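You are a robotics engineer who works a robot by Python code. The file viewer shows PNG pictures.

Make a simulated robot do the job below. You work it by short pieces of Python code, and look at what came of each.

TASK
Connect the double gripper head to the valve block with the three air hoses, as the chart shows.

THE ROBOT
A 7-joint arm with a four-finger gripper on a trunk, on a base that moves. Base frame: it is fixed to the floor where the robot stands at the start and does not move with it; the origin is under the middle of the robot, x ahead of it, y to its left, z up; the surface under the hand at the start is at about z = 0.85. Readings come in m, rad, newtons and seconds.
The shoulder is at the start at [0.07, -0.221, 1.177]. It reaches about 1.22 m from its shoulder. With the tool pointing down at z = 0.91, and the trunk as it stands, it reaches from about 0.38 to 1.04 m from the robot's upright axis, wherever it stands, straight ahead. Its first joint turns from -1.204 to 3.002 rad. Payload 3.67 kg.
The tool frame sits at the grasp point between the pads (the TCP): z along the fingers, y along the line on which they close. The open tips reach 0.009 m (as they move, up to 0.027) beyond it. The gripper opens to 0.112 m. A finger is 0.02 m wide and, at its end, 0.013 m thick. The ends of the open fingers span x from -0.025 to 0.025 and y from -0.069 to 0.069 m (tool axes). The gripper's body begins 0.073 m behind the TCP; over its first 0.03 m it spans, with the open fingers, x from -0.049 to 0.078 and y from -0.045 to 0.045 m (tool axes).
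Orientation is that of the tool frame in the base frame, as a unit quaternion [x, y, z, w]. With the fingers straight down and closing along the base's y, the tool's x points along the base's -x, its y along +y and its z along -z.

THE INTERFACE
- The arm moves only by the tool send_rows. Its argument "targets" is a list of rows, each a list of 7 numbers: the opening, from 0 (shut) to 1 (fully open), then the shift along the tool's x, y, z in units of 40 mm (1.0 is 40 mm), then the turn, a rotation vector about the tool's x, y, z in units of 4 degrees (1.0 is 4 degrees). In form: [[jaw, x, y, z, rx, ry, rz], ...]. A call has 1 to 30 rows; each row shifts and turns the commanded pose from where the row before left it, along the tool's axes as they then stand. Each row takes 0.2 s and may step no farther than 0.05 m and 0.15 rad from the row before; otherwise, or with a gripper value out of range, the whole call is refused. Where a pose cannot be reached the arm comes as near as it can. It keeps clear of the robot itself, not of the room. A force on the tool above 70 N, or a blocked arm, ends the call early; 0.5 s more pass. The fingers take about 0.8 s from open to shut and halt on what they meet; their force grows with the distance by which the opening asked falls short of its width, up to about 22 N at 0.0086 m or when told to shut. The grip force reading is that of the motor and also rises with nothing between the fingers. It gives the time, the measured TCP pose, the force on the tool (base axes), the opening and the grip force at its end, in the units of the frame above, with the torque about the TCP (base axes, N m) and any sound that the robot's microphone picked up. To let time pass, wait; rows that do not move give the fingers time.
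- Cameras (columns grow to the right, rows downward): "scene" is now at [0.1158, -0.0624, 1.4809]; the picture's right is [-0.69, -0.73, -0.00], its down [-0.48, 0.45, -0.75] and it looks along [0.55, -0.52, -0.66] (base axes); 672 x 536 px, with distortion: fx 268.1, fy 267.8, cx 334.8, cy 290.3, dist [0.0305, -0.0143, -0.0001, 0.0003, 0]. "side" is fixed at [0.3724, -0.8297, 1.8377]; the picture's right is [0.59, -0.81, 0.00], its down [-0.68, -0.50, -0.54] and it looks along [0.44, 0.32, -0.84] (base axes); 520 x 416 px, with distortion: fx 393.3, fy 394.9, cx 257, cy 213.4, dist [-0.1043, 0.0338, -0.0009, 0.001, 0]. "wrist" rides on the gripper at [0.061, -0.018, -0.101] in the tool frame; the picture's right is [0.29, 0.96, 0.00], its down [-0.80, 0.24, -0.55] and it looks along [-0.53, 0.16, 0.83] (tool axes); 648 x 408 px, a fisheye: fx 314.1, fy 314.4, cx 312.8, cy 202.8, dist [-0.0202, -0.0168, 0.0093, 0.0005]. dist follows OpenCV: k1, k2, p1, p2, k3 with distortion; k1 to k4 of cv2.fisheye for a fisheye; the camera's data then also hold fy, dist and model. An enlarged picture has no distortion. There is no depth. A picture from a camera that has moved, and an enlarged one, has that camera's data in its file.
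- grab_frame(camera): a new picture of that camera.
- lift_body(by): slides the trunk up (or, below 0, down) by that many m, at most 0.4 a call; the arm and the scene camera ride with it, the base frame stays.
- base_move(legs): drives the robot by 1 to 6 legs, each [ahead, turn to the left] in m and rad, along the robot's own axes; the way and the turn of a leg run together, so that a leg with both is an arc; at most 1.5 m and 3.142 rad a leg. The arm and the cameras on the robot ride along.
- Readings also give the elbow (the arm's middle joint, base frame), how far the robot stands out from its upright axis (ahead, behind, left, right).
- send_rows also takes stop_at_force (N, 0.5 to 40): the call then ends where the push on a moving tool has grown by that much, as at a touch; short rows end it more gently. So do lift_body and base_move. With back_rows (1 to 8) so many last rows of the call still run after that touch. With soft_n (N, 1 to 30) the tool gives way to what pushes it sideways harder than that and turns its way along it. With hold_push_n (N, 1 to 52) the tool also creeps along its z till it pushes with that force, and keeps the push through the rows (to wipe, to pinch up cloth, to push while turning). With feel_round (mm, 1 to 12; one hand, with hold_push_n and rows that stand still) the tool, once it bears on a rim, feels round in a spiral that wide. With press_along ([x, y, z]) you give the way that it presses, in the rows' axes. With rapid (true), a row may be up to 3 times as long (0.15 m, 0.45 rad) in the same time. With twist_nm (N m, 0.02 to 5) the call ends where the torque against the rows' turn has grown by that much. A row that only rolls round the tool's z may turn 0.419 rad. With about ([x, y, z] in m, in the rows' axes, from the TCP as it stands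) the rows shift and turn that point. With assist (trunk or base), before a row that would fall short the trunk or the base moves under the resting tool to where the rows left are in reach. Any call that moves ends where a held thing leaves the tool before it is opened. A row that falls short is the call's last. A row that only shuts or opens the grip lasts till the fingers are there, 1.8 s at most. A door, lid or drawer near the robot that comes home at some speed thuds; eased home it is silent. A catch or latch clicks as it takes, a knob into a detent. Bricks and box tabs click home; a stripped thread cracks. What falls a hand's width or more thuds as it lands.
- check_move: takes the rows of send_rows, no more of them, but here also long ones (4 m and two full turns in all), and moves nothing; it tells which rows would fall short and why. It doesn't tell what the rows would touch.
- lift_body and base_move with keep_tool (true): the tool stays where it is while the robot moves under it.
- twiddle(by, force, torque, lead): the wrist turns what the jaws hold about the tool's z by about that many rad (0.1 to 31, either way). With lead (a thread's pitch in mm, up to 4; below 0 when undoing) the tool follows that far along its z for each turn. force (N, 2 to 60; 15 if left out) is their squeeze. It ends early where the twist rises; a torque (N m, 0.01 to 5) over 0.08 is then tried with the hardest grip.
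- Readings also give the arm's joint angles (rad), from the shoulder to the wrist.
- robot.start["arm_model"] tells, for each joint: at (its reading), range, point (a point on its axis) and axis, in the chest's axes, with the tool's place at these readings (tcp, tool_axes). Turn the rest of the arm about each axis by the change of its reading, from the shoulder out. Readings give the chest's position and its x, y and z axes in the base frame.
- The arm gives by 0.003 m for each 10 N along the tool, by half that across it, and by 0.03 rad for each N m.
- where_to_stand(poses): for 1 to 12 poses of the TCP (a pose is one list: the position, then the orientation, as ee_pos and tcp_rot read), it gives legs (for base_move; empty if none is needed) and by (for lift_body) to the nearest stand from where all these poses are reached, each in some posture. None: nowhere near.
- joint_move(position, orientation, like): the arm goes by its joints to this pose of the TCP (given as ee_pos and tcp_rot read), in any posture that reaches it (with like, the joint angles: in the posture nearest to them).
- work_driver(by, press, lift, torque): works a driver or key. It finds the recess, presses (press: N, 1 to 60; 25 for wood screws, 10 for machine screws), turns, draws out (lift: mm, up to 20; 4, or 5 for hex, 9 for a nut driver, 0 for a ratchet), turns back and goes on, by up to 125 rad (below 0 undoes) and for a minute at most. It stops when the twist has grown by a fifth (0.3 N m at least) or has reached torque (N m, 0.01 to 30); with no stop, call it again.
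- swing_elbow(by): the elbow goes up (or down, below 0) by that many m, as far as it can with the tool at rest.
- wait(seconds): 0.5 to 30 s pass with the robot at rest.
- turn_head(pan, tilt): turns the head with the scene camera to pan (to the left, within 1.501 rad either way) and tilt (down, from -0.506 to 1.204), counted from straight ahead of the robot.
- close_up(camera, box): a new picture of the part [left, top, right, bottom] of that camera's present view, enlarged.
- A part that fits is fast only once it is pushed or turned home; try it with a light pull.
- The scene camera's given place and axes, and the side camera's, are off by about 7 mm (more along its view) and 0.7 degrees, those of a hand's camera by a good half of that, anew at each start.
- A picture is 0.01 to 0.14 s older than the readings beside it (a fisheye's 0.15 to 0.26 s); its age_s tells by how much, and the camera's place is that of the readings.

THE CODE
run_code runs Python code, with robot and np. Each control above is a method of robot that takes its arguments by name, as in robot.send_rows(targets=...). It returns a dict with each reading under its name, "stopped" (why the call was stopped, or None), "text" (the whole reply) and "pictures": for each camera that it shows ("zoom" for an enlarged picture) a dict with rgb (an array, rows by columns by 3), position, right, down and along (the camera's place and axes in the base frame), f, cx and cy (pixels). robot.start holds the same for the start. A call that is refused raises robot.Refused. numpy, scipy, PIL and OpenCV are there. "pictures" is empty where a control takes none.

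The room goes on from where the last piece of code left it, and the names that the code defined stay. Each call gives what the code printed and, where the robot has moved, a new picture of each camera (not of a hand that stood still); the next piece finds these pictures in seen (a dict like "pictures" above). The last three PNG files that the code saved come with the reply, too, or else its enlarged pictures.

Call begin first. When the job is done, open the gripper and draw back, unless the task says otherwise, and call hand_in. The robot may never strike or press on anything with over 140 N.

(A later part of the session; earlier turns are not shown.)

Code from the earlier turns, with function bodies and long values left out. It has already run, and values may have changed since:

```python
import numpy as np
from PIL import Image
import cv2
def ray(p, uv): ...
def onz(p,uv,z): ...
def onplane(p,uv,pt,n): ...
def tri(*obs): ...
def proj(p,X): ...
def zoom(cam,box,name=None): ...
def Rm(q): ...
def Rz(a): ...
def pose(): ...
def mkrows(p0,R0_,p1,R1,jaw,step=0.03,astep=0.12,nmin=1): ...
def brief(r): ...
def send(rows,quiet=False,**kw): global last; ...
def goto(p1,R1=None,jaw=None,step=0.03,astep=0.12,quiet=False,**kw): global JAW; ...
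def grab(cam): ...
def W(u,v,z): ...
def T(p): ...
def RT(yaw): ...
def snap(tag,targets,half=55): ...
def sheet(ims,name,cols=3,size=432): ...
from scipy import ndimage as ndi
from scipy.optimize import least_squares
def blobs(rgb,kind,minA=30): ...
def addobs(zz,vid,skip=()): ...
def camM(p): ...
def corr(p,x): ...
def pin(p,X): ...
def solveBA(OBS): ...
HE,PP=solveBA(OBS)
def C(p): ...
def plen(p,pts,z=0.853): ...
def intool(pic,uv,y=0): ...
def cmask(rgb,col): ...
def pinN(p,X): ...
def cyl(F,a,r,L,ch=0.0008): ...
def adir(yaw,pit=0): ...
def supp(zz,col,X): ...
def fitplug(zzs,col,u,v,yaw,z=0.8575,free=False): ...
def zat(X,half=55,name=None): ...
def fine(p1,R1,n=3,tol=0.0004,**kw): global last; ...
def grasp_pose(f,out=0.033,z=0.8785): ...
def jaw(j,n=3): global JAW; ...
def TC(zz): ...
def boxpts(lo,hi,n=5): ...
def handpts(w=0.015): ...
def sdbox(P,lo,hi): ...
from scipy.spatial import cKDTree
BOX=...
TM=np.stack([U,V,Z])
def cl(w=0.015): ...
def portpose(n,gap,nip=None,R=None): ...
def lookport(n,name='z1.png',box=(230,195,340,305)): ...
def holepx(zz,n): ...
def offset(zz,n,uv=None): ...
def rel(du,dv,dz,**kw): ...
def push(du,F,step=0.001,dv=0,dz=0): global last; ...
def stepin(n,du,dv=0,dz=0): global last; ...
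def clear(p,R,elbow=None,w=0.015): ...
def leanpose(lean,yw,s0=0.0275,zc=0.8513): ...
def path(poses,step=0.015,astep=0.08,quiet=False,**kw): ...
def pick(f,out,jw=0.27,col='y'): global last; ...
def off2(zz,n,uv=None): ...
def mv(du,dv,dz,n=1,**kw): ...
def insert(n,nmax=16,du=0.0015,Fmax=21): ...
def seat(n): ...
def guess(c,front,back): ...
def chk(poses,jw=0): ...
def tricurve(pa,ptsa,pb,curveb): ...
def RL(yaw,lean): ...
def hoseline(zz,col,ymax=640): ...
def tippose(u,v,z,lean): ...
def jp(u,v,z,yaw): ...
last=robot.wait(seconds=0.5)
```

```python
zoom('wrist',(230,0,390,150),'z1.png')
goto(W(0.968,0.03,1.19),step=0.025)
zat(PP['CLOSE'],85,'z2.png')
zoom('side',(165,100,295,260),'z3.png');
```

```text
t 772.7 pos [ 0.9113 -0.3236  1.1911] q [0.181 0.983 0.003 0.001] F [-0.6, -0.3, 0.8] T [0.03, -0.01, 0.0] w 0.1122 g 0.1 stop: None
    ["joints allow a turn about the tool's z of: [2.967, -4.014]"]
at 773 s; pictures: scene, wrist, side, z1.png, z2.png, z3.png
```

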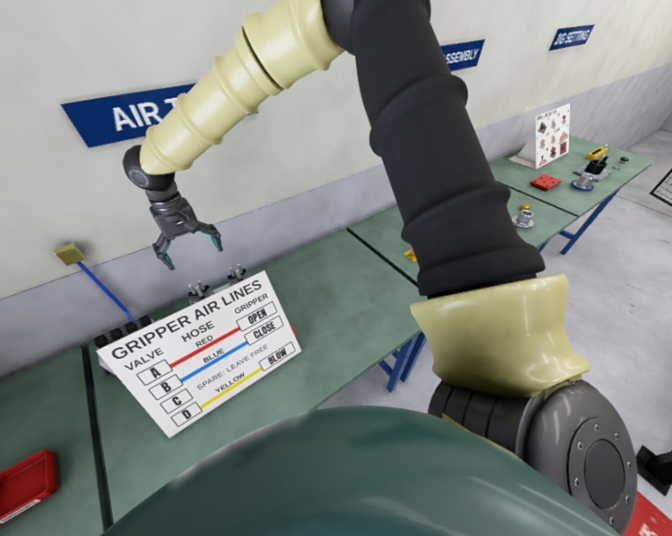

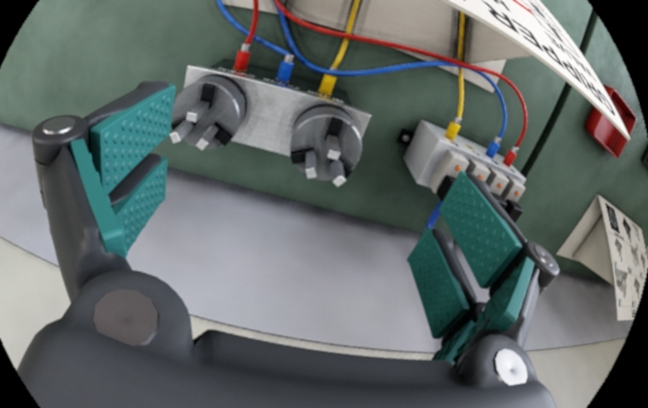

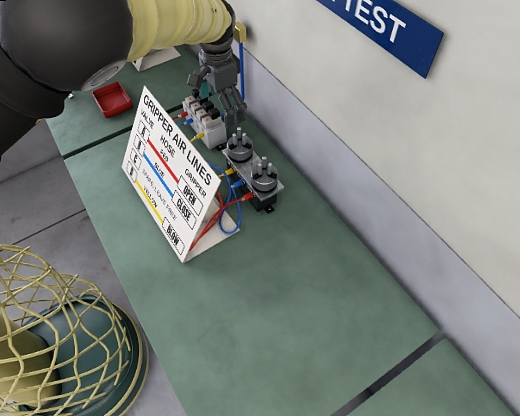

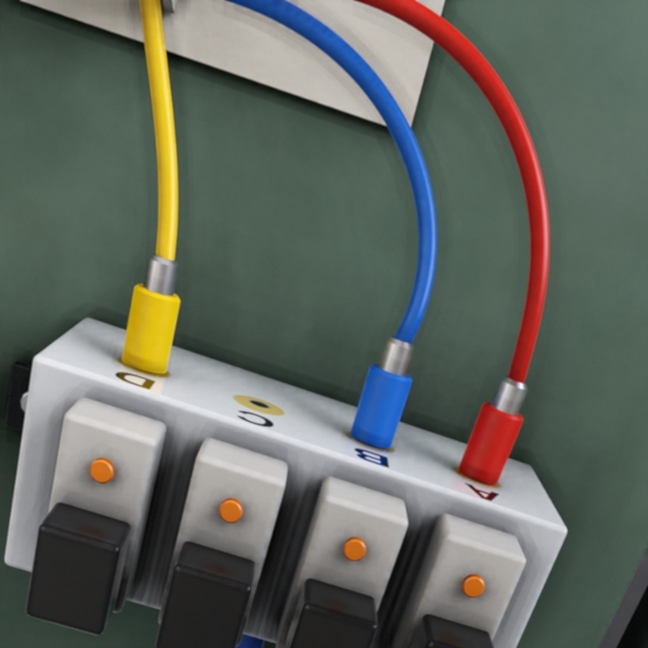

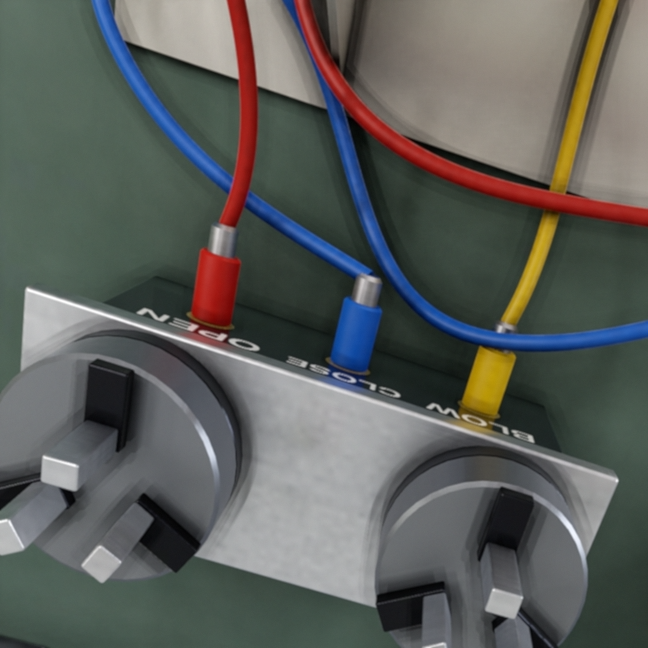

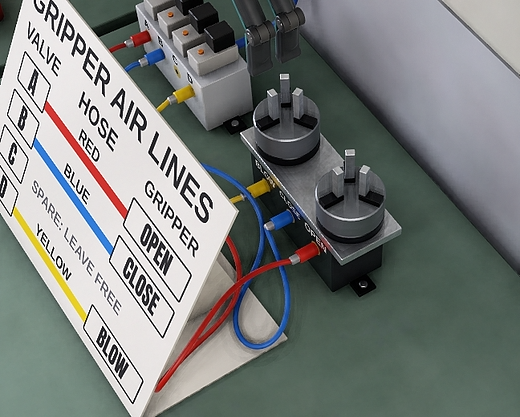

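```python
zat(PP['CLOSE']+W(-0.035,0,0),35,'z1.png')
zoom('side',(205,160,265,240),'z2.png')
```

```text
at 773 s; pictures: z1.png, z2.png
```

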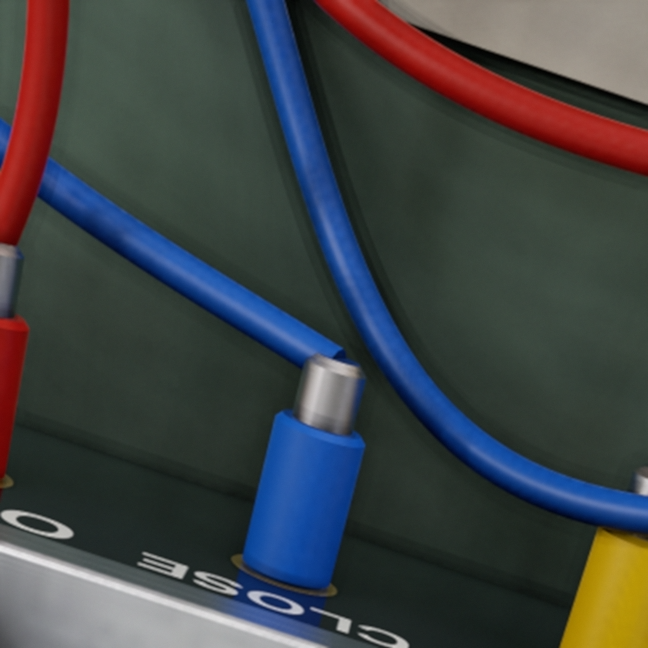

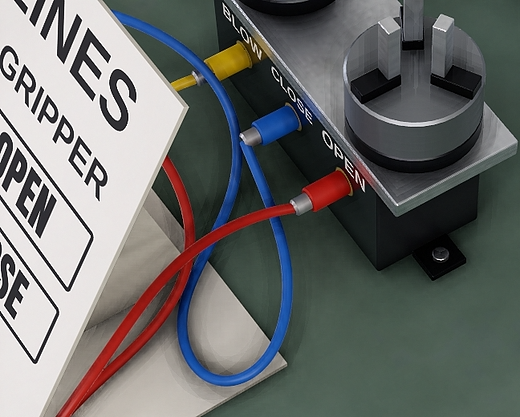

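```python
import os,glob
G=dict(globals())
pics=[(k,v) for k,v in G.items() if isinstance(v,dict) and 'rgb' in v]
for k,v in pics: print(k, v['rgb'].shape, T(np.array(v['position'])).round(3), round(float(v['f'])))
print([k for k,v in G.items() if isinstance(v,dict) and 'wrist' in v])
print(sorted(glob.glob('*.png')))
print([k for k,v in G.items() if callable(v) and not k.startswith('_')])
```

```text
sd (416, 520, 3) [ 0.647 -0.64   1.838] 393
sc (536, 672, 3) [ 0.131 -0.016  1.481] 268
wr (408, 648, 3) [0.676 0.058 1.347] 314
zw1 (648, 648, 3) [ 0.837 -0.108  1.348] 977
w2 (408, 648, 3) [0.87  0.195 1.348] 314
zw2 (648, 648, 3) [0.87  0.195 1.348] 974
zs1 (417, 520, 3) [ 0.647 -0.64   1.838] 2008
zs2 (417, 520, 3) [ 0.647 -0.64   1.838] 1724
w3 (408, 648, 3) [0.972 0.075 1.373] 314
zw3 (648, 648, 3) [0.972 0.075 1.373] 489
zz (648, 648, 3) [0.893 0.341 1.023] 1739
zs (417, 520, 3) [ 0.647 -0.64   1.838] 2264
zy1 (648, 648, 3) [ 1.08  -0.413  1.121] 1477
za (648, 648, 3) [ 0.968 -0.059  1.272] 1791
zb (648, 648, 3) [ 1.026 -0.161  0.981] 1158
c (648, 648, 3) [ 0.983 -0.138  1.115] 1182
w1 (408, 648, 3) [ 1.08  -0.413  1.121] 314
zp (538, 672, 3) [0.324 0.047 1.697] 823
zf (648, 648, 3) [ 0.739 -0.264  1.399] 1155
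wr1 (408, 648, 3) [ 0.918 -0.281  1.123] 314
zr1 (648, 648, 3) [ 0.918 -0.281  1.123] 650
wr2 (408, 648, 3) [ 1.018 -0.312  1.098] 314
zr2 (648, 648, 3) [ 1.018 -0.312  1.098] 650
zy2 (648, 648, 3) [ 1.083 -0.419  1.032] 1175
zg (648, 648, 3) [ 0.584 -0.22   0.98 ] 1639
zg2 (648, 648, 3) [ 0.603 -0.221  1.04 ] 1639
zD (648, 648, 3) [0.898 0.22  1.022] 1739
zB (648, 648, 3) [0.894 0.343 1.024] 1739
wA (408, 648, 3) [ 0.735 -0.361  1.162] 314
zA (648, 648, 3) [ 0.735 -0.361  1.162] 1038
zS (417, 520, 3) [ 0.647 -0.64   1.838] 973
zq (648, 648, 3) [ 0.596 -0.221  1.031] 1158
z1 (648, 648, 3) [ 0.824 -0.255  1.124] 1313
z2 (648, 648, 3) [ 0.888 -0.355  1.119] 1352
w0 (408, 648, 3) [ 0.868 -0.118  1.301] 314
z0 (648, 648, 3) [ 0.868 -0.118  1.301] 806
zsc (538, 672, 3) [0.306 0.043 1.662] 1311
zsi (417, 520, 3) [ 0.647 -0.64   1.838] 907
zh (648, 648, 3) [ 0.968 -0.059  1.272] 796
zh2 (648, 648, 3) [ 0.995 -0.036  1.271] 710
w (408, 648, 3) [ 0.995 -0.036  1.271] 314
zv1 (648, 648, 3) [ 0.959 -0.284  1.181] 1115
zv2 (648, 648, 3) [ 1.039 -0.273  1.159] 1079
['seen', 'S0']
['a.png', 'b.png', 'c.png', 's.png', 'w2.png', 'z0.png', 'z1.png', 'z2.png', 'z3.png']
['Rot', 'ray', 'onz', 'onplane', 'tri', 'proj', 'zoom', 'Rm', 'Rz', 'pose', 'mkrows', 'brief', 'send', 'goto', 'grab', 'W', 'T', 'RT', 'snap', 'sheet', 'least_squares', 'blobs', 'addobs', 'camM', 'corr', 'pin', 'solveBA', 'C', 'plen', 'intool', 'cmask', 'pinN', 'cyl', 'adir', 'supp', 'fitplug', 'zat', 'f', 'fine', 'grasp_pose', 'jaw', 'TC', 'boxpts', 'handpts', 'sdbox', 'cKDTree', 'clear', 'cl', 'portpose', 'lookport', 'holepx', 'offset', 'rel', 'push', 'stepin', 'leanpose', 'path', 'pick', 'off2', 'mv', 'insert', 'seat', 'guess', 'chk', 'tricurve', 'RL', 'hoseline', 'tippose', 'jp']
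at 773 s; pictures: none, as the robot has not moved
```

```python
zk1=zat(PP['CLOSE']+W(-0.06,-0.02,-0.02),75)
zks=zoom('side',(205,160,265,240))
chk([(W(0.98,-0.16,1.19),RT(0)),(W(0.98,-0.16,1.19),RT(1.9))],1)
Image.fromarray(zk1['rgb']).save('z1.png')
```

```text
9 every row is in reach
at 773 s; pictures: scene, wrist, side, z1.png
```

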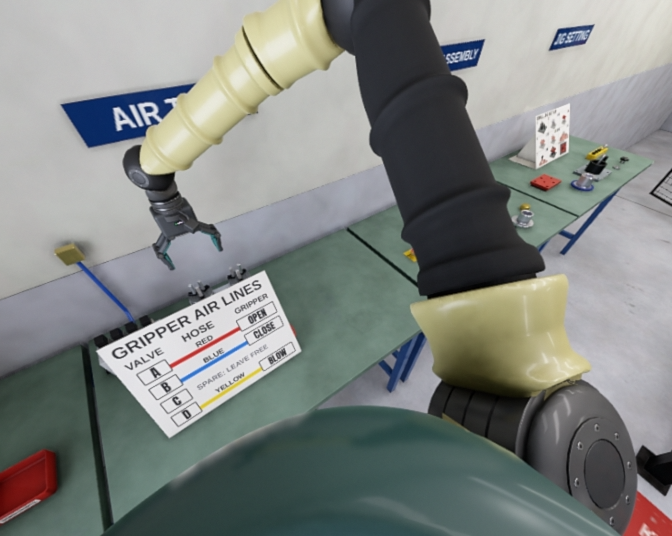

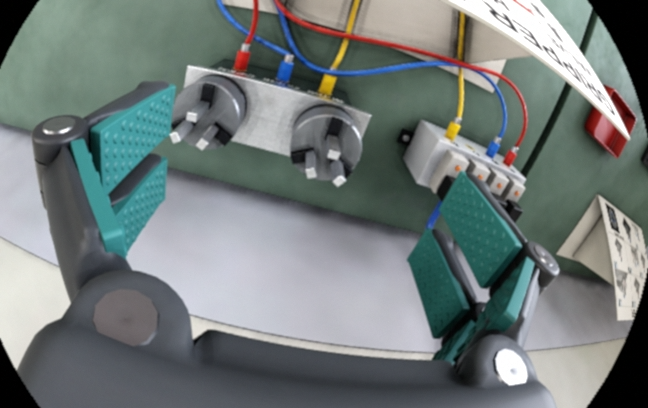

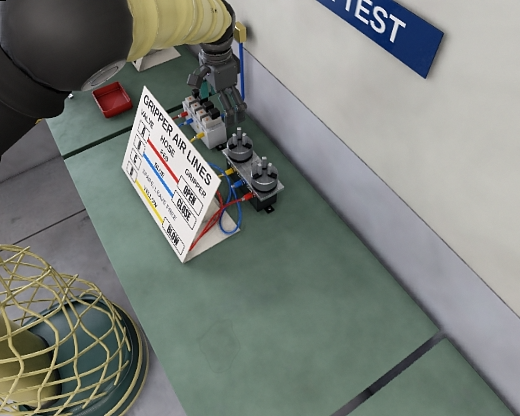

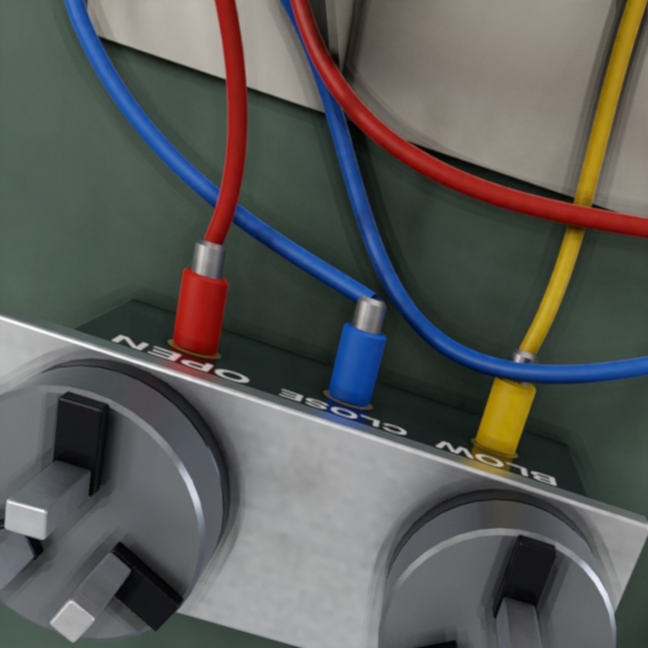

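```python
path([(W(0.97,-0.2,1.20),RT(0)),(W(0.97,-0.2,1.20),RT(1.4))],step=0.025,astep=0.12)
print(clear(W(0.96,-0.16,1.08),RT(1.4),None,0.112))
zk2=zat(PP['CLOSE']+W(-0.06,-0.02,-0.02),85,'z1.png')
cl(0.112)
```

```text
t 777.4 pos [ 0.8329 -0.5345  1.2019] q [-0.49   0.872  0.    -0.002] F [0.1, -0.3, 0.3] T [-0.02, -0.03, 0.02] w 0.1122 g 0.1 stop: None
    ["joints allow a turn about the tool's z of: [4.887, -2.269]"]
[(12, 'knuck', 'chart'), (28, 'fing', 'chart'), (54, 'body', 'chart'), (73, 'fing', 'jawR')]
at [ 0.9696 -0.1981  1.2019] clear [(78, 'fing', 'chart'), (106, 'knuck', 'chart'), (172, 'body', 'chart'), (176, 'fing', 'jawR')] elbow [ 0.6043 -0.4575  1.5888]
at 777 s; pictures: scene, wrist, side, z1.png
```

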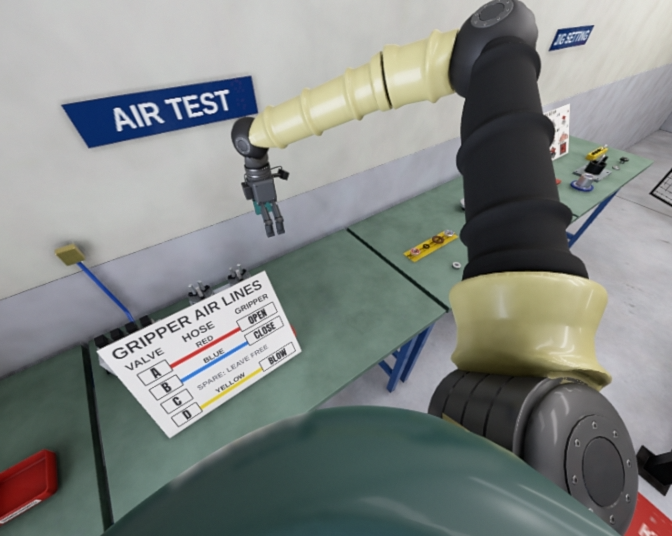

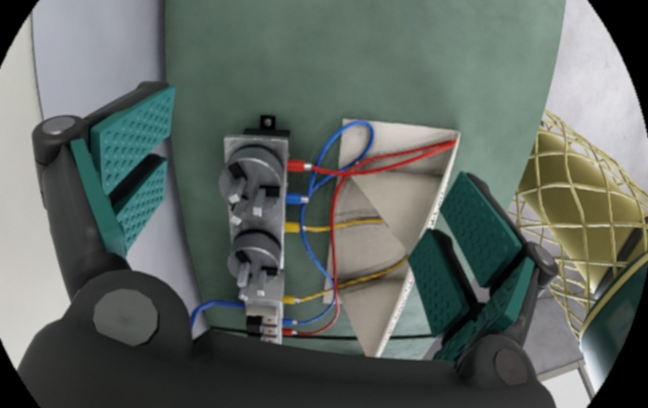

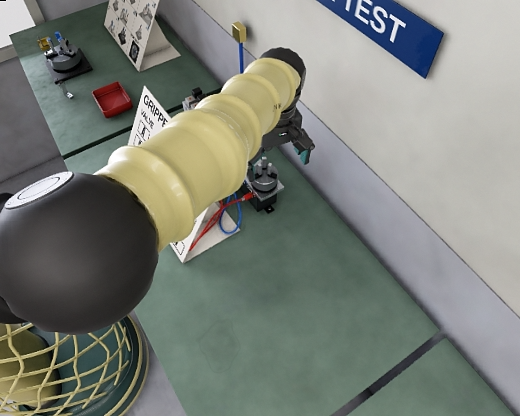

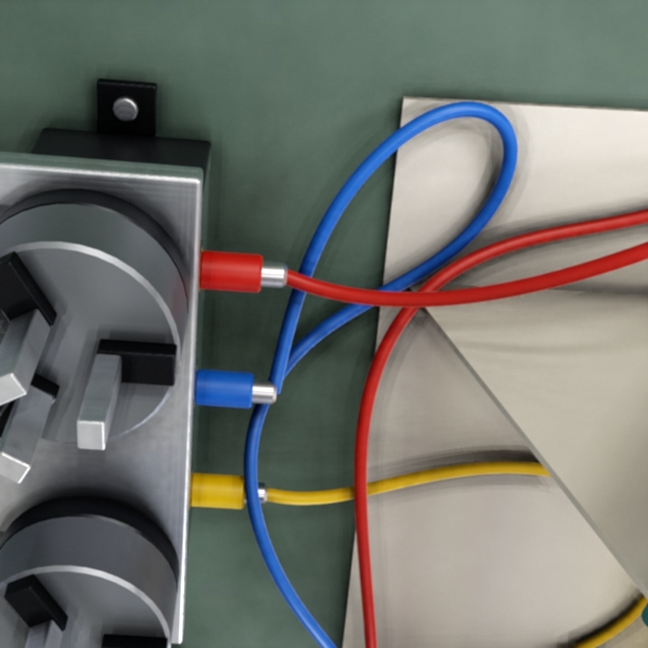

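```python
zk3=zoom('wrist',(380,95,480,195),'z1.png')
goto(W(0.93,-0.26,1.03),RT(1.4),step=0.02,stop_at_force=6)
zk4=zat(W(0.87,-0.06,0.87),130,'z2.png')
zk5=zat(W(0.80,-0.08,0.86),50,'z3.png')
cl(0.112)
```

```text
t 785.4 pos [ 0.7739 -0.576   1.0295] q [-0.492  0.87   0.001 -0.002] F [0.2, 0.6, 0.3] T [-0.03, 0.01, 0.01] w 0.1122 g 0.1 stop: None
    ["joints allow a turn about the tool's z of: [5.411, -2.269]"]
at [ 0.9296 -0.2581  1.0295] clear [(98, 'box', 'chart'), (101, 'knuck', 'chart'), (106, 'body', 'chart'), (108, 'fing', 'chart')] elbow [ 0.6046 -0.4954  1.5147]
at 785 s; pictures: scene, wrist, side, z1.png, z2.png, z3.png
```

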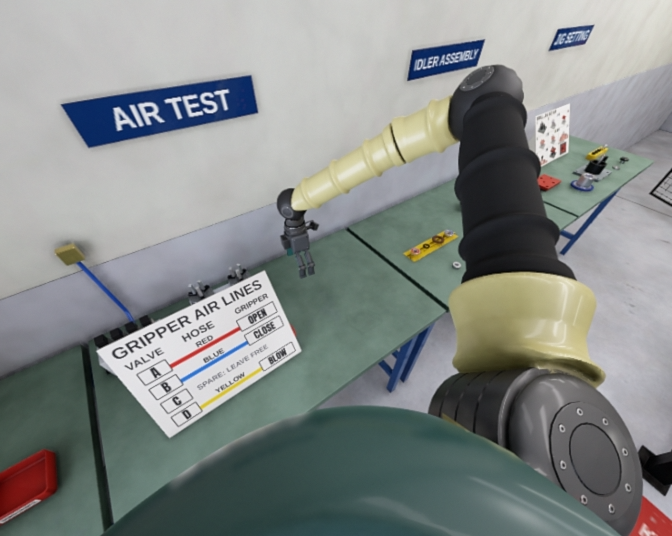

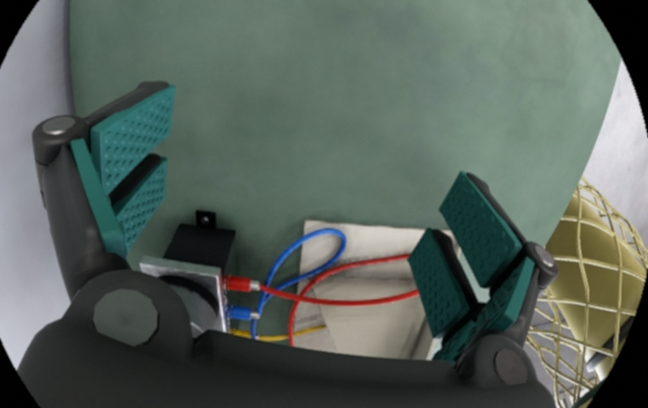

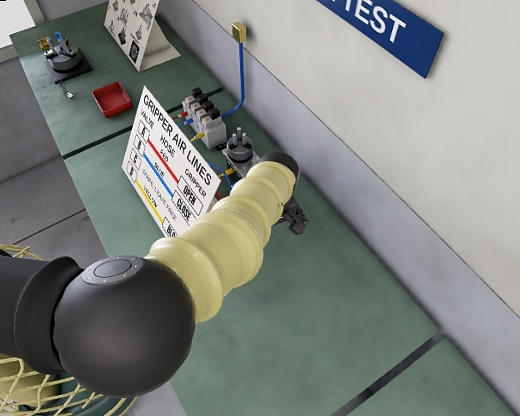

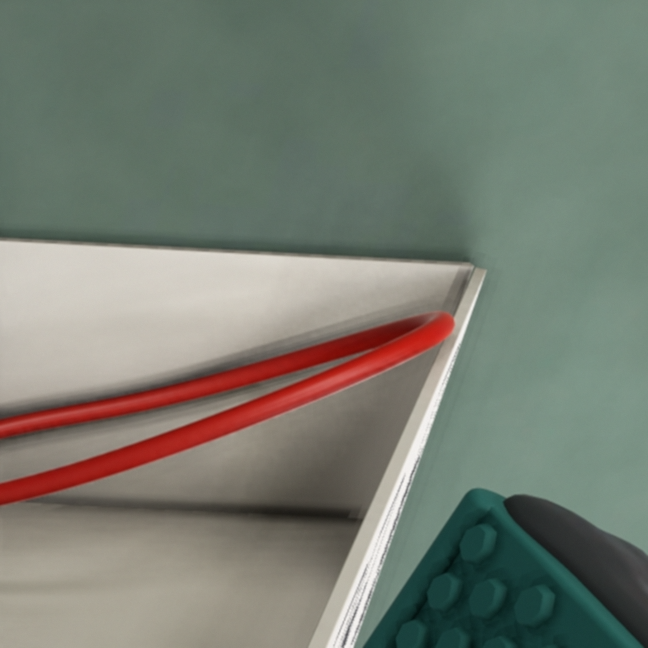

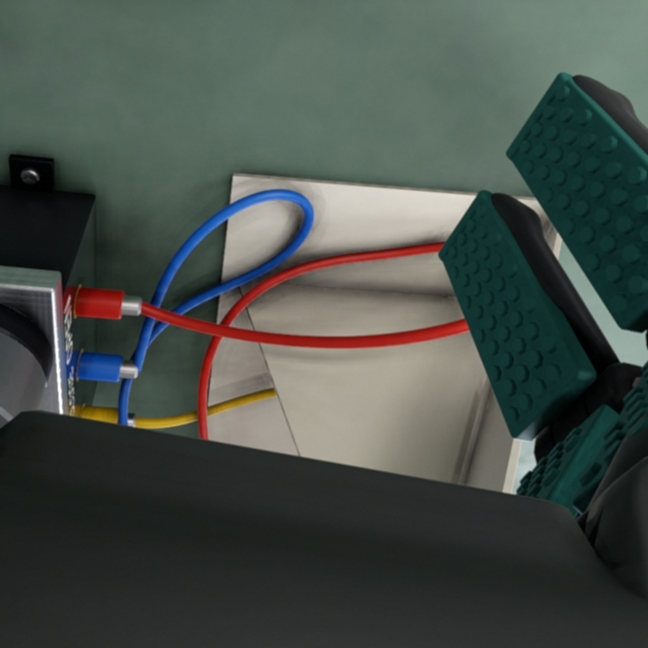

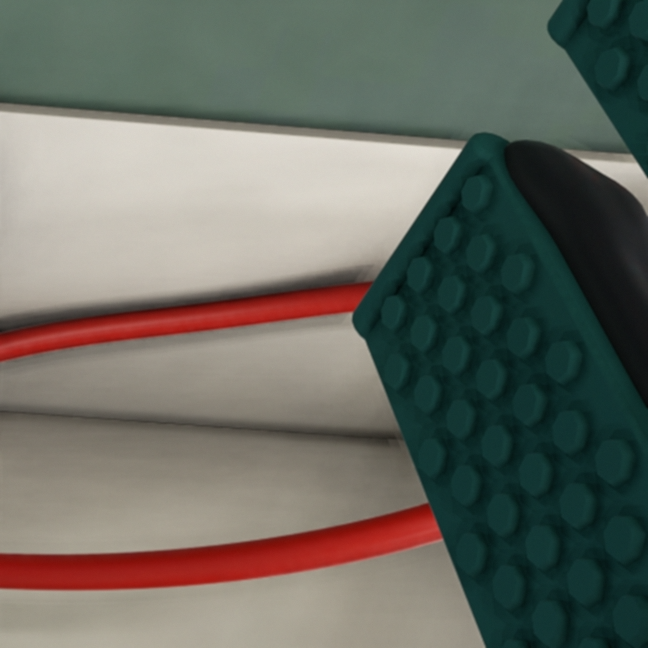

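```python
goto(W(0.86,-0.26,1.03),RT(1.4),step=0.02,stop_at_force=6,quiet=True)
zk6=zat(W(0.84,-0.07,0.87),100,'z1.png')
path([(W(0.97,-0.24,1.10),RT(1.4)),(W(0.97,-0.22,1.20),RT(1.4)),(W(0.97,0.06,1.20),RT(1.57))],step=0.025)
zk7=zat(W(0.92,0.12,0.88),150,'z2.png')
wk7=grab('wrist')
print(BOX)
cl(0.112)
```

```text
t 793.8 pos [ 0.9257 -0.2941  1.2004] q [-0.564  0.826  0.001 -0.001] F [-0.8, -0.1, 0.0] T [0.01, -0.02, -0.02] w 0.1122 g 0.1 stop: None
    ["joints allow a turn about the tool's z of: [4.363, -2.443]"]
{'head': ((0.993, -0.089, 0.85), (1.07, 0.09, 0.94)), 'jawR': ((1.01, -0.071, 0.99), (1.05, -0.059, 1.036)), 'jawL': ((1.01, 0.061, 0.99), (1.05, 0.073, 1.036)), 'valve': ((0.993, 0.211, 0.85), (1.065, 0.392, 0.935)), 'pilot': ((0.998, 0.225, 0.93), (1.06, 0.378, 0.96)), 'coil': ((1.022, 0.225, 0.95), (1.06, 0.378, 0.992)), 'baseR': ((0.998, -0.073, 0.97), (1.03, -0.058, 0.992)), 'baseL': ((0.998, 0.059, 0.97), (1.03, 0.074, 0.992)), 'bracket': ((1.018, -0.112, 0.85), (1.045, 0.112, 0.858)), 'plate': ((0.992, -0.11, 0.934), (1.07, 0.11, 0.944))}
at [0.9695 0.0596 1.2004] clear [(63, 'fing', 'chart'), (96, 'knuck', 'chart'), (137, 'fing', 'jawL'), (165, 'body', 'chart')] elbow [ 0.6951 -0.2883  1.6008]
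at 794 s; pictures: scene, wrist, side, z1.png, z2.png
```

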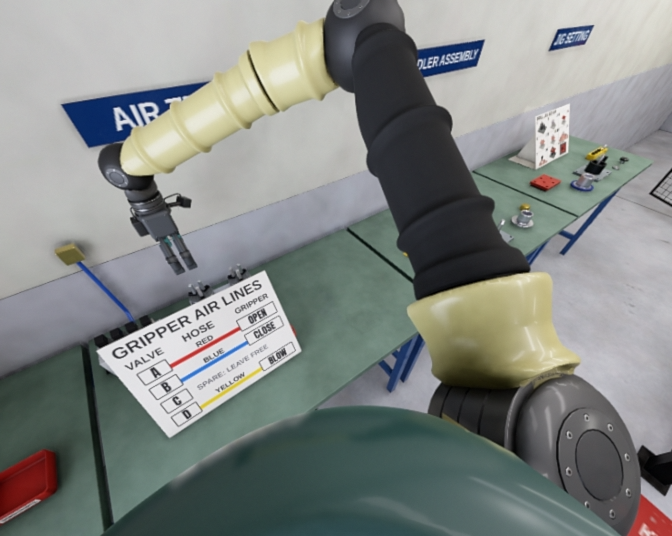

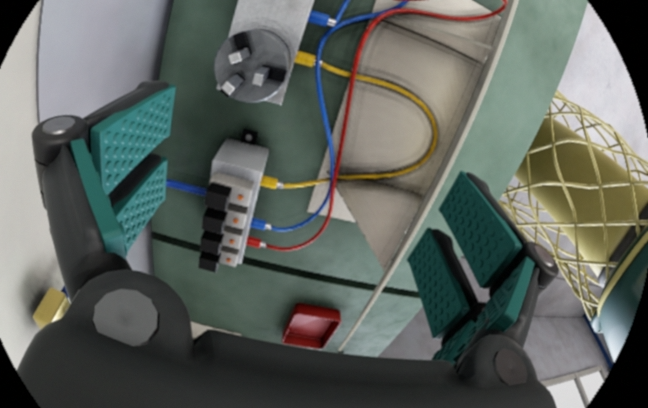

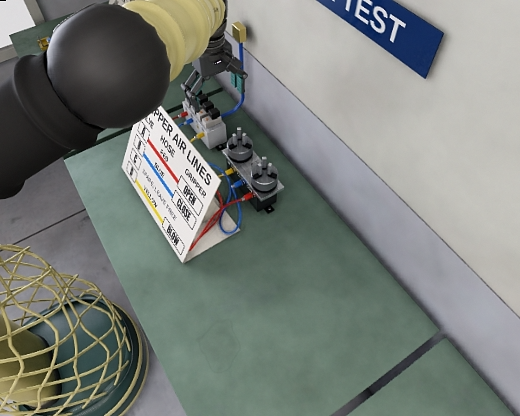

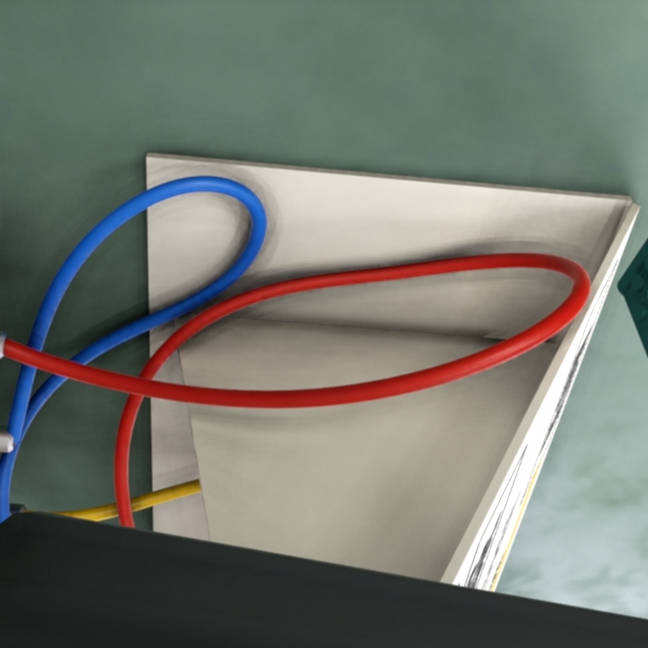

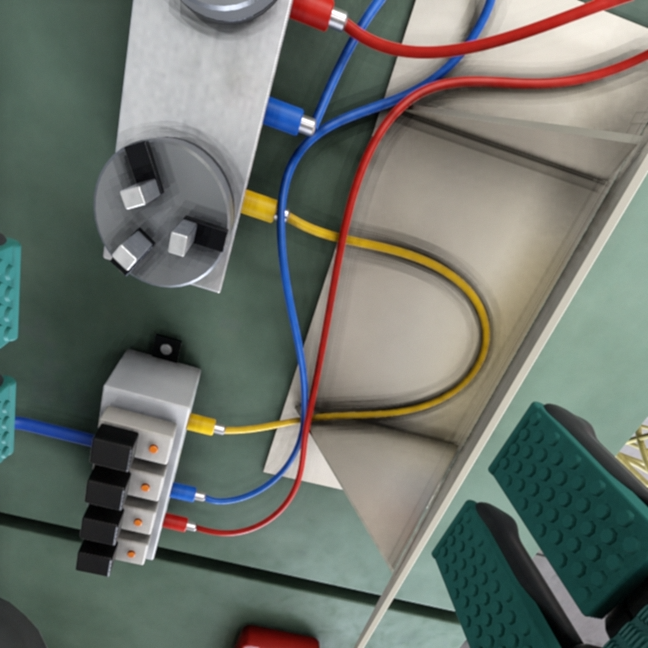

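```python
from scipy.interpolate import CubicSpline
views=[zk1,zk2,zk4,zk6,zk7,zks]
b2=[(277,392),(285,340),(300,285),(325,225),(360,175),(410,130),(470,108),(505,130),(510,165),(490,210),(450,250),(400,283),(350,315),(310,345),(285,375),(258,410),(251,460),(258,520),(280,580),(325,645)]
b7=[(316,128),(335,70),(380,0)]
b7r=[(492,0),(470,42),(435,77),(390,101),(345,117),(318,136),(297,158),(285,190),(281,230),(285,280),(297,335),(304,385),(304,425),(296,457),(275,481),(245,497),(207,498)]
b1r=[(285,0),(315,65),(340,135),(358,205),(375,255),(397,300),(440,343),(500,367),(570,375),(645,366)]
bs=[(243,143),(262,190),(281,245),(286,300),(270,355),(235,381),(200,372),(183,335),(190,285),(212,240),(231,190),(236,135),(215,85),(170,42),(120,18)]
print('return, zk1 x zk2'); P1=tricurve(C(zk1),b1r,C(zk2),b2[8:])
print('return, zk7 x side'); P2=tricurve(C(zk7),b7r[:11],C(zks),bs[6:])
print('loop, zk2 x side'); P3=tricurve(C(zk2),b2[:11],C(zks),bs[:10])
```

```text
return, zk1 x zk2
(285, 0) [ 0.888  -0.0518  0.8615] [0.0001, 0.0001]
(315, 65) [ 0.9017 -0.0384  0.8619] [0.0001, 0.0001]
(340, 135) [ 0.9179 -0.0254  0.8655] [0.0, 0.0]
(358, 205) [ 0.9353 -0.0136  0.8763] [0.0, 0.0]
(375, 255) [ 0.9468 -0.0035  0.8898] [0.0, 0.0]
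(397, 300) [0.9423 0.0089 1.0132] [0.0, 0.0]
(440, 343) [0.9555 0.0232 0.9548] [0.0013, 0.0013]
(500, 367) [0.9565 0.0434 0.9346] [0.0043, 0.0043]
(570, 375) [0.9556 0.0705 0.901 ] [0.0053, 0.0053]
(645, 366) [0.9512 0.1042 0.8591] [0.0035, 0.0035]
return, zk7 x side
(492, 0) [ 0.9175 -0.0584  1.0441] [0.0, 0.0]
(470, 42) [ 0.9179 -0.046   1.0389] [0.0, 0.0]
(435, 77) [ 0.9227 -0.0339  1.024 ] [0.0001, 0.0001]
(390, 101) [ 0.9329 -0.0223  0.9977] [0.0001, 0.0001]
(345, 117) [ 0.9171 -0.0213  0.6922] [0.0, 0.0]
(318, 136) [0.9566 0.0013 0.937 ] [0.0, 0.0]
(297, 158) [0.9544 0.0236 0.7464] [0.0, 0.0]
(285, 190) [0.9499 0.0653 0.6077] [0.0, 0.0]
(281, 230) [0.9603 0.0622 0.9068] [0.0002, 0.0002]
(285, 280) [0.9464 0.0955 0.9025] [0.0001, 0.0001]
(297, 335) [0.9372 0.1197 0.8963] [0.0205, 0.0205]
loop, zk2 x side
(277, 392) [ 0.9526 -0.032   0.9333] [0.0079, 0.0079]
(285, 340) [ 0.9516 -0.0439  0.9294] [0.0, 0.0]
(300, 285) [ 0.9484 -0.0643  0.9227] [0.0002, 0.0002]
(325, 225) [ 0.9423 -0.0889  0.9206] [0.0001, 0.0001]
(360, 175) [ 0.9335 -0.1124  0.9274] [0.0, 0.0]
(410, 130) [ 0.9214 -0.1359  0.9426] [0.0, 0.0]
(470, 108) [ 0.9104 -0.1564  0.976 ] [0.0001, 0.0001]
(505, 130) [ 0.9066 -0.1623  1.0092] [0.0001, 0.0001]
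(510, 165) [ 0.9071 -0.1586  1.0254] [0.0001, 0.0001]
(490, 210) [ 0.8829 -0.1008  0.9169] [0.0, 0.0]
(450, 250) [ 0.9159 -0.1298  1.018 ] [0.0, 0.0]
at 794 s; pictures: none, as the robot has not moved
```

```python
def ridge(zz,col):
    hsv=cv2.cvtColor(zz['rgb'],cv2.COLOR_RGB2HSV).astype(int);H,Sa,Va=hsv[...,0],hsv[...,1],hsv[...,2]
    m=((H>=100)&(H<=118)&(Sa>120)&(Va>60)) if col=='b' else (((H<=8)|(H>=172))&(Sa>120)&(Va>60))
    m=ndi.binary_opening(m,iterations=1)
    d=ndi.gaussian_filter(ndi.distance_transform_edt(m),1.0)
    r=(((d>=np.roll(d,1,0))&(d>=np.roll(d,-1,0)))|((d>=np.roll(d,1,1))&(d>=np.roll(d,-1,1))))&(d>1.5)&(d>0.8*ndi.maximum_filter(d,5))
    y,x=np.nonzero(r); return np.stack([x,y],1).astype(float)
def dense(N,n=500):
    s=np.r_[0,np.cumsum(np.linalg.norm(np.diff(N,axis=0),axis=1))]
    return CubicSpline(s,N)(np.linspace(0,s[-1],n))
def fithose(N0,views,col,gates=(40,20,10,6)):
    N=np.array(N0,float); cams=[C(v) for v in views]; RR=[ridge(v,col)[::4] for v in views]
    for g in gates:
        N=dense(N,len(N)); D=dense(N)@TM
        use=[r[cKDTree(pinN(c,D)).query(r)[0]<g] for c,r in zip(cams,RR)]
        Np=N.copy()
        def res(x):
            M=np.vstack([Np[0],x.reshape(-1,3),Np[-1]]); D=dense(M)@TM; o=[]
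            for c,r in zip(cams,use):
                q=pinN(c,D); i=np.clip(cKDTree(q).query(r)[1],1,len(q)-2); t=q[i+1]-q[i-1]; t/=np.linalg.norm(t,axis=1)[:,None]+1e-9
                e=r-q[i]; o.append(e[:,0]*t[:,1]-e[:,1]*t[:,0])
            o.append(300*np.diff(M,3,axis=0).ravel()); o.append(100*(M-Np).ravel()); o.append(3000*np.minimum(M[:,2]-0.853,0))
            return np.concatenate(o)
        r=least_squares(res,N[1:-1].ravel(),loss='soft_l1',f_scale=2,max_nfev=15,x_scale=0.001,diff_step=1e-5)
        N=np.vstack([Np[0],r.x.reshape(-1,3),Np[-1]])
    return N
NB0=[(0.958,0.0003,0.9),(0.952,-0.03,0.893),(0.942,-0.06,0.882),(0.925,-0.09,0.87),(0.90,-0.107,0.862),(0.882,-0.095,0.858),(0.882,-0.07,0.858),(0.895,-0.045,0.86),(0.918,-0.025,0.866),(0.945,-0.005,0.885),(0.96,0.02,0.902),(0.962,0.055,0.908),(0.952,0.09,0.905),(0.935,0.13,0.90),(0.915,0.17,0.89),(0.90,0.21,0.885),(0.893,0.25,0.885),(0.90,0.285,0.89),(0.925,0.312,0.897),(0.958,0.3213,0.9)]
vw=[zk1,zk2,zk4,zk6,zk7]
NB=fithose(dense(np.array(NB0),26),vw,'b')
print(NB.round(4)); print('len',np.linalg.norm(np.diff(dense(NB),axis=0),axis=1).sum())
ims=[]
for v in [zk1,zk2,zk4,zk7]:
    im=v['rgb'].copy()
    for q in pinN(C(v),dense(NB,120)@TM): cv2.circle(im,(int(q[0]),int(q[1])),1,(255,255,0),-1)
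    ims.append(im)
Image.fromarray(np.vstack([np.hstack(ims[:2]),np.hstack(ims[2:])])).save('z1.png')
```

```text
[[ 0.958   0.0003  0.9   ]
 [ 0.9546 -0.0297  0.8908]
 [ 0.9475 -0.0583  0.8845]
 [ 0.9341 -0.0859  0.8846]
 [ 0.9123 -0.1119  0.874 ]
 [ 0.88   -0.1222  0.8755]
 [ 0.8707 -0.1098  0.8724]
 [ 0.8737 -0.0802  0.8639]
 [ 0.8897 -0.0503  0.8592]
 [ 0.9171 -0.027   0.8587]
 [ 0.9433 -0.0081  0.8653]
 [ 0.9605  0.0116  0.8784]
 [ 0.9662  0.0339  0.9   ]
 [ 0.9599  0.0618  0.9191]
 [ 0.9487  0.0909  0.9174]
 [ 0.9438  0.1004  0.8882]
 [ 0.9476  0.0972  0.8766]
 [ 0.9362  0.1162  0.883 ]
 [ 0.9182  0.1462  0.8813]
 [ 0.902   0.1756  0.873 ]
 [ 0.8923  0.2052  0.8747]
 [ 0.8891  0.2351  0.8828]
 [ 0.8929  0.2644  0.8923]
 [ 0.9058  0.2905  0.8992]
 [ 0.9277  0.3101  0.9022]
 [ 0.958   0.3213  0.9   ]]
len 0.7706766223919659
at 794 s; pictures: z1.png
```

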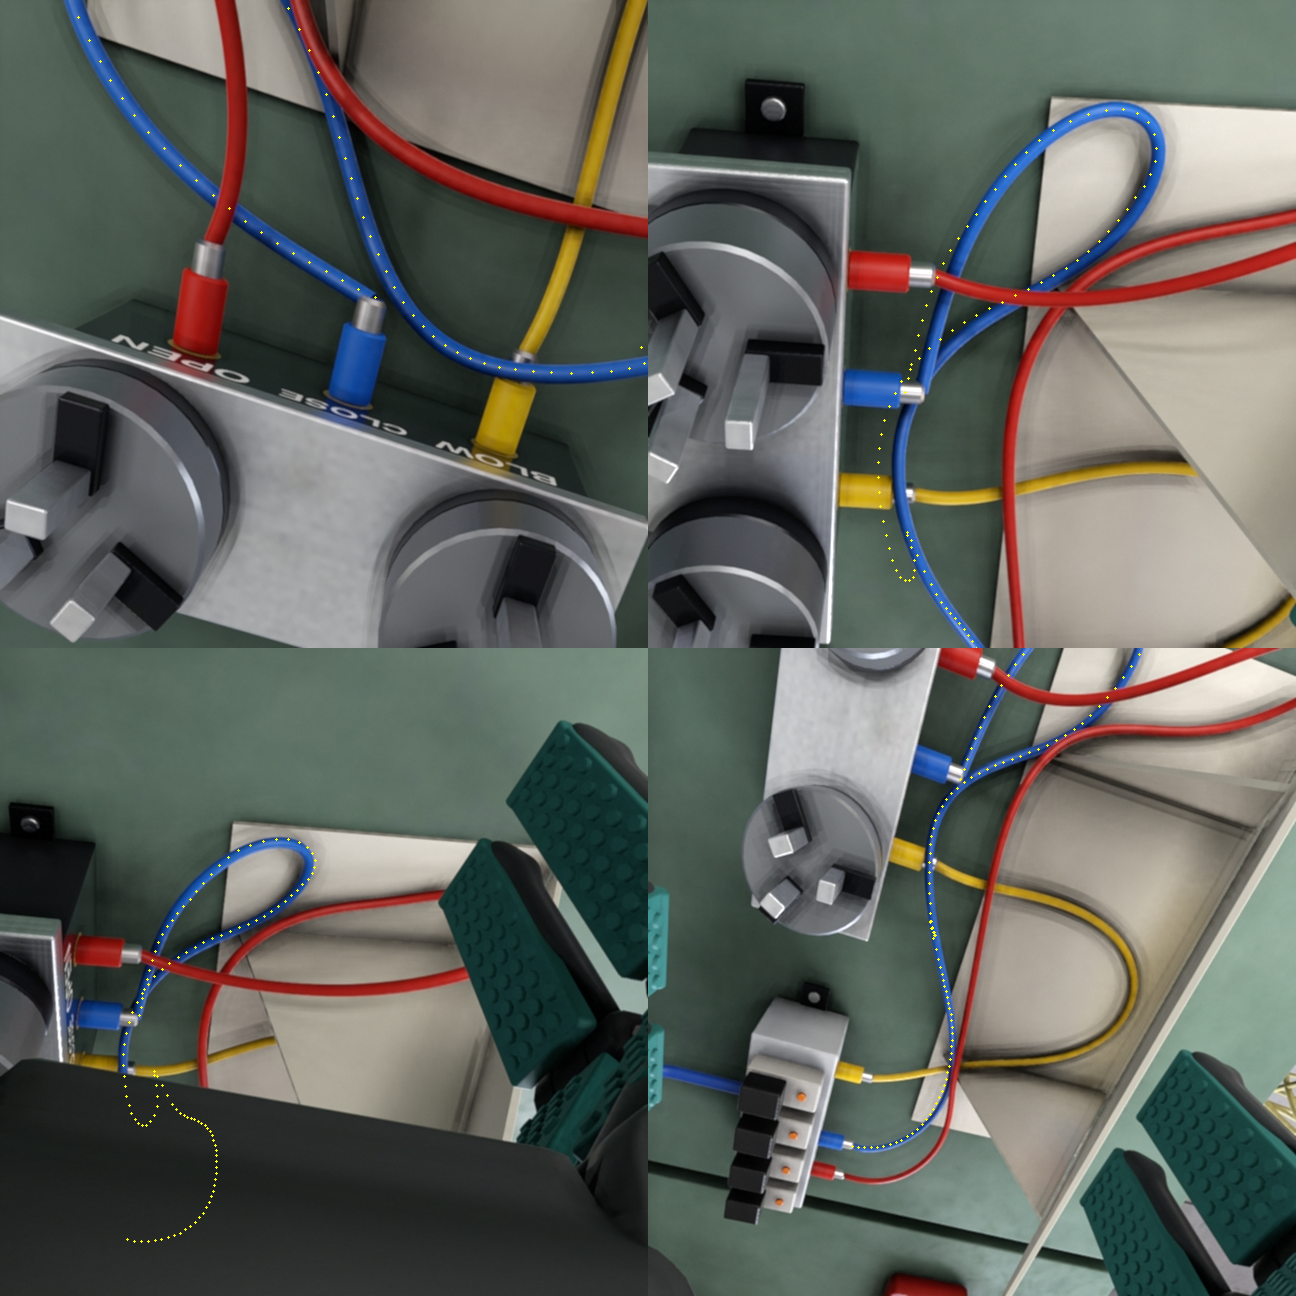

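```python
jaw(0.5,3)
goto(W(1.05,0.08,1.19),RT(1.57),step=0.02,quiet=True); last=robot.wait(seconds=1.0)
zm1=zat(W(0.93,0.11,0.89),95,'z1.png')
goto(W(0.90,0.08,1.19),RT(1.57),step=0.02,quiet=True); last=robot.wait(seconds=1.0)
zm2=zat(W(0.93,0.11,0.89),95,'z2.png')
cl(0.056)
```

```text
t 795.0 pos [ 0.928  -0.2931  1.2002] q [-0.564  0.826  0.001 -0.001] F [-0.3, -0.2, -0.2] T [0.01, 0.0, 0.01] w 0.0557 g 0.0 stop: None
    ['mean force: [0.0, 0.06, 0.04]', "joints allow a turn about the tool's z of: [4.363, -2.443]"]
at [0.901  0.0794 1.192 ] clear [(49, 'fing', 'chart'), (86, 'knuck', 'chart'), (146, 'fing', 'jawL'), (149, 'body', 'chart')] elbow [ 0.6852 -0.2965  1.6234]
at 800 s; pictures: scene, wrist, side, z1.png, z2.png
```

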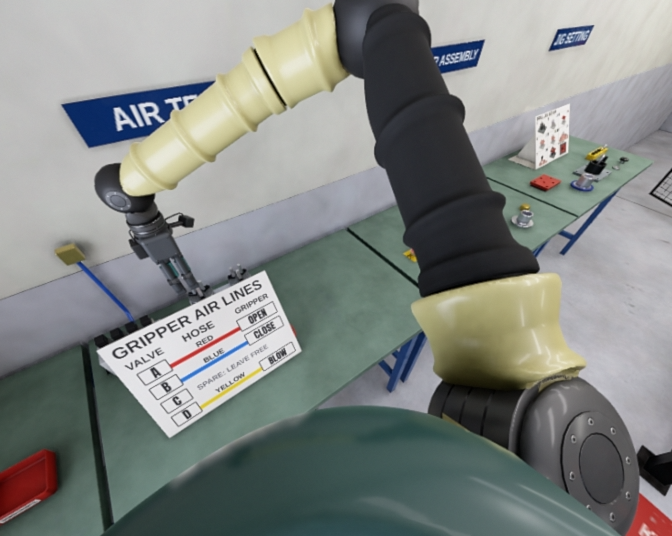

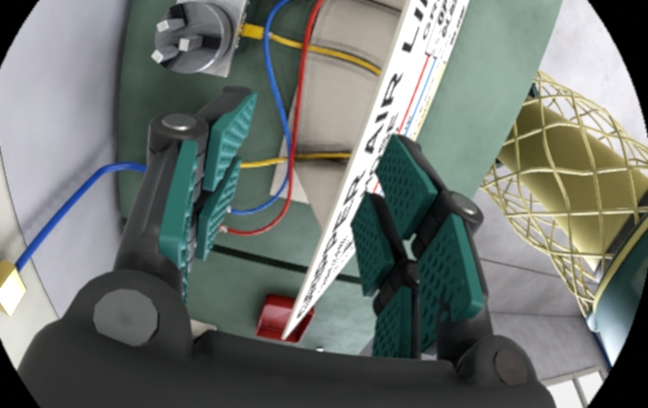

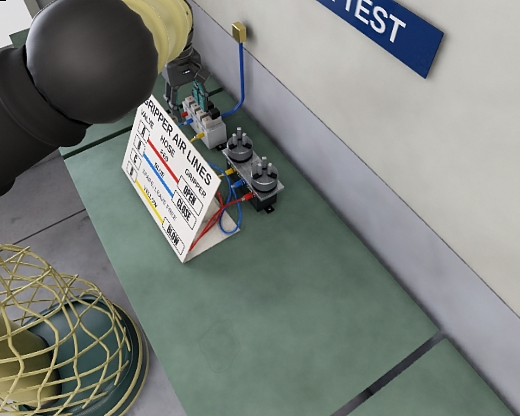

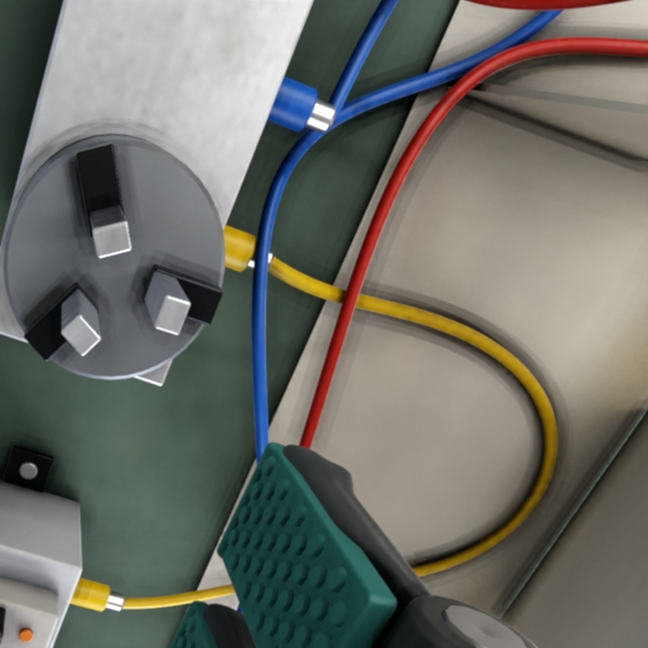

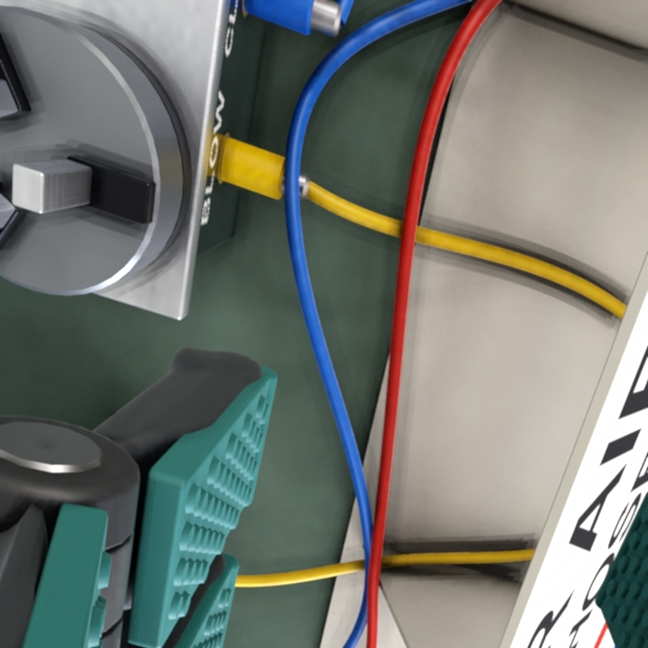

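```python
def rowline(zz,col,ys,xr):
    m=cmask(zz['rgb'],col); o=[]
    for y in ys:
        x=np.nonzero(m[y,xr[0]:xr[1]])[0]
        if len(x): o.append((float(x.mean()+xr[0]),float(y)))
    return o
a=rowline(zm1,'b',range(170,445,25),(230,310)); b=rowline(zm2,'b',range(50,520,8),(270,385))
print('blue'); HB=tricurve(C(zm1),a,C(zm2),b)
a=rowline(zm1,'r',range(170,445,25),(280,420)); b=rowline(zm2,'r',range(20,560,8),(360,500))
print('red'); HR=tricurve(C(zm1),a,C(zm2),b)
```

```text
blue
(287.5, 170.0) [0.9646 0.0216 0.8966] [0.0001, 0.0001]
(276.0, 195.0) [0.9665 0.0314 0.9023] [0.0, 0.0]
(269.0, 220.0) [0.9664 0.0404 0.9076] [0.0001, 0.0001]
(265.0, 245.0) [0.9651 0.0494 0.9124] [0.0, 0.0]
(261.5, 270.0) [0.9631 0.0584 0.9157] [0.0001, 0.0001]
(260.0, 295.0) [0.9602 0.0672 0.919 ] [0.0, 0.0]
(258.5, 320.0) [0.9565 0.0768 0.9194] [0.0001, 0.0001]
(258.0, 345.0) [0.9523 0.0862 0.9201] [0.0001, 0.0001]
(258.5, 370.0) [0.9473 0.0962 0.9198] [0.0, 0.0]
(260.0, 395.0) [0.9419 0.106  0.9203] [0.0001, 0.0001]
(261.5, 420.0) [0.9357 0.1168 0.919 ] [0.0, 0.0]
red
(401.0, 170.0) [0.9181 0.0073 0.8928] [0.0001, 0.0001]
(389.5, 195.0) [0.9188 0.0168 0.8954] [0.0001, 0.0001]
(378.0, 220.0) [0.919  0.0267 0.8965] [0.0001, 0.0001]
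(368.5, 245.0) [0.9187 0.0367 0.8988] [0.0001, 0.0001]
(360.0, 270.0) [0.9174 0.0467 0.8996] [0.0001, 0.0001]
(351.0, 295.0) [0.9163 0.0571 0.9004] [0.0001, 0.0001]
(343.5, 320.0) [0.915  0.0676 0.9024] [0.0, 0.0]
(335.5, 345.0) [0.9132 0.0785 0.9026] [0.0, 0.0]
(328.0, 370.0) [0.9112 0.0896 0.9032] [0.0, 0.0]
(320.5, 395.0) [0.9092 0.1012 0.904 ] [0.0, 0.0]
(312.5, 420.0) [0.9066 0.1134 0.9029] [0.0001, 0.0001]
at 800 s; pictures: none, as the robot has not moved
```

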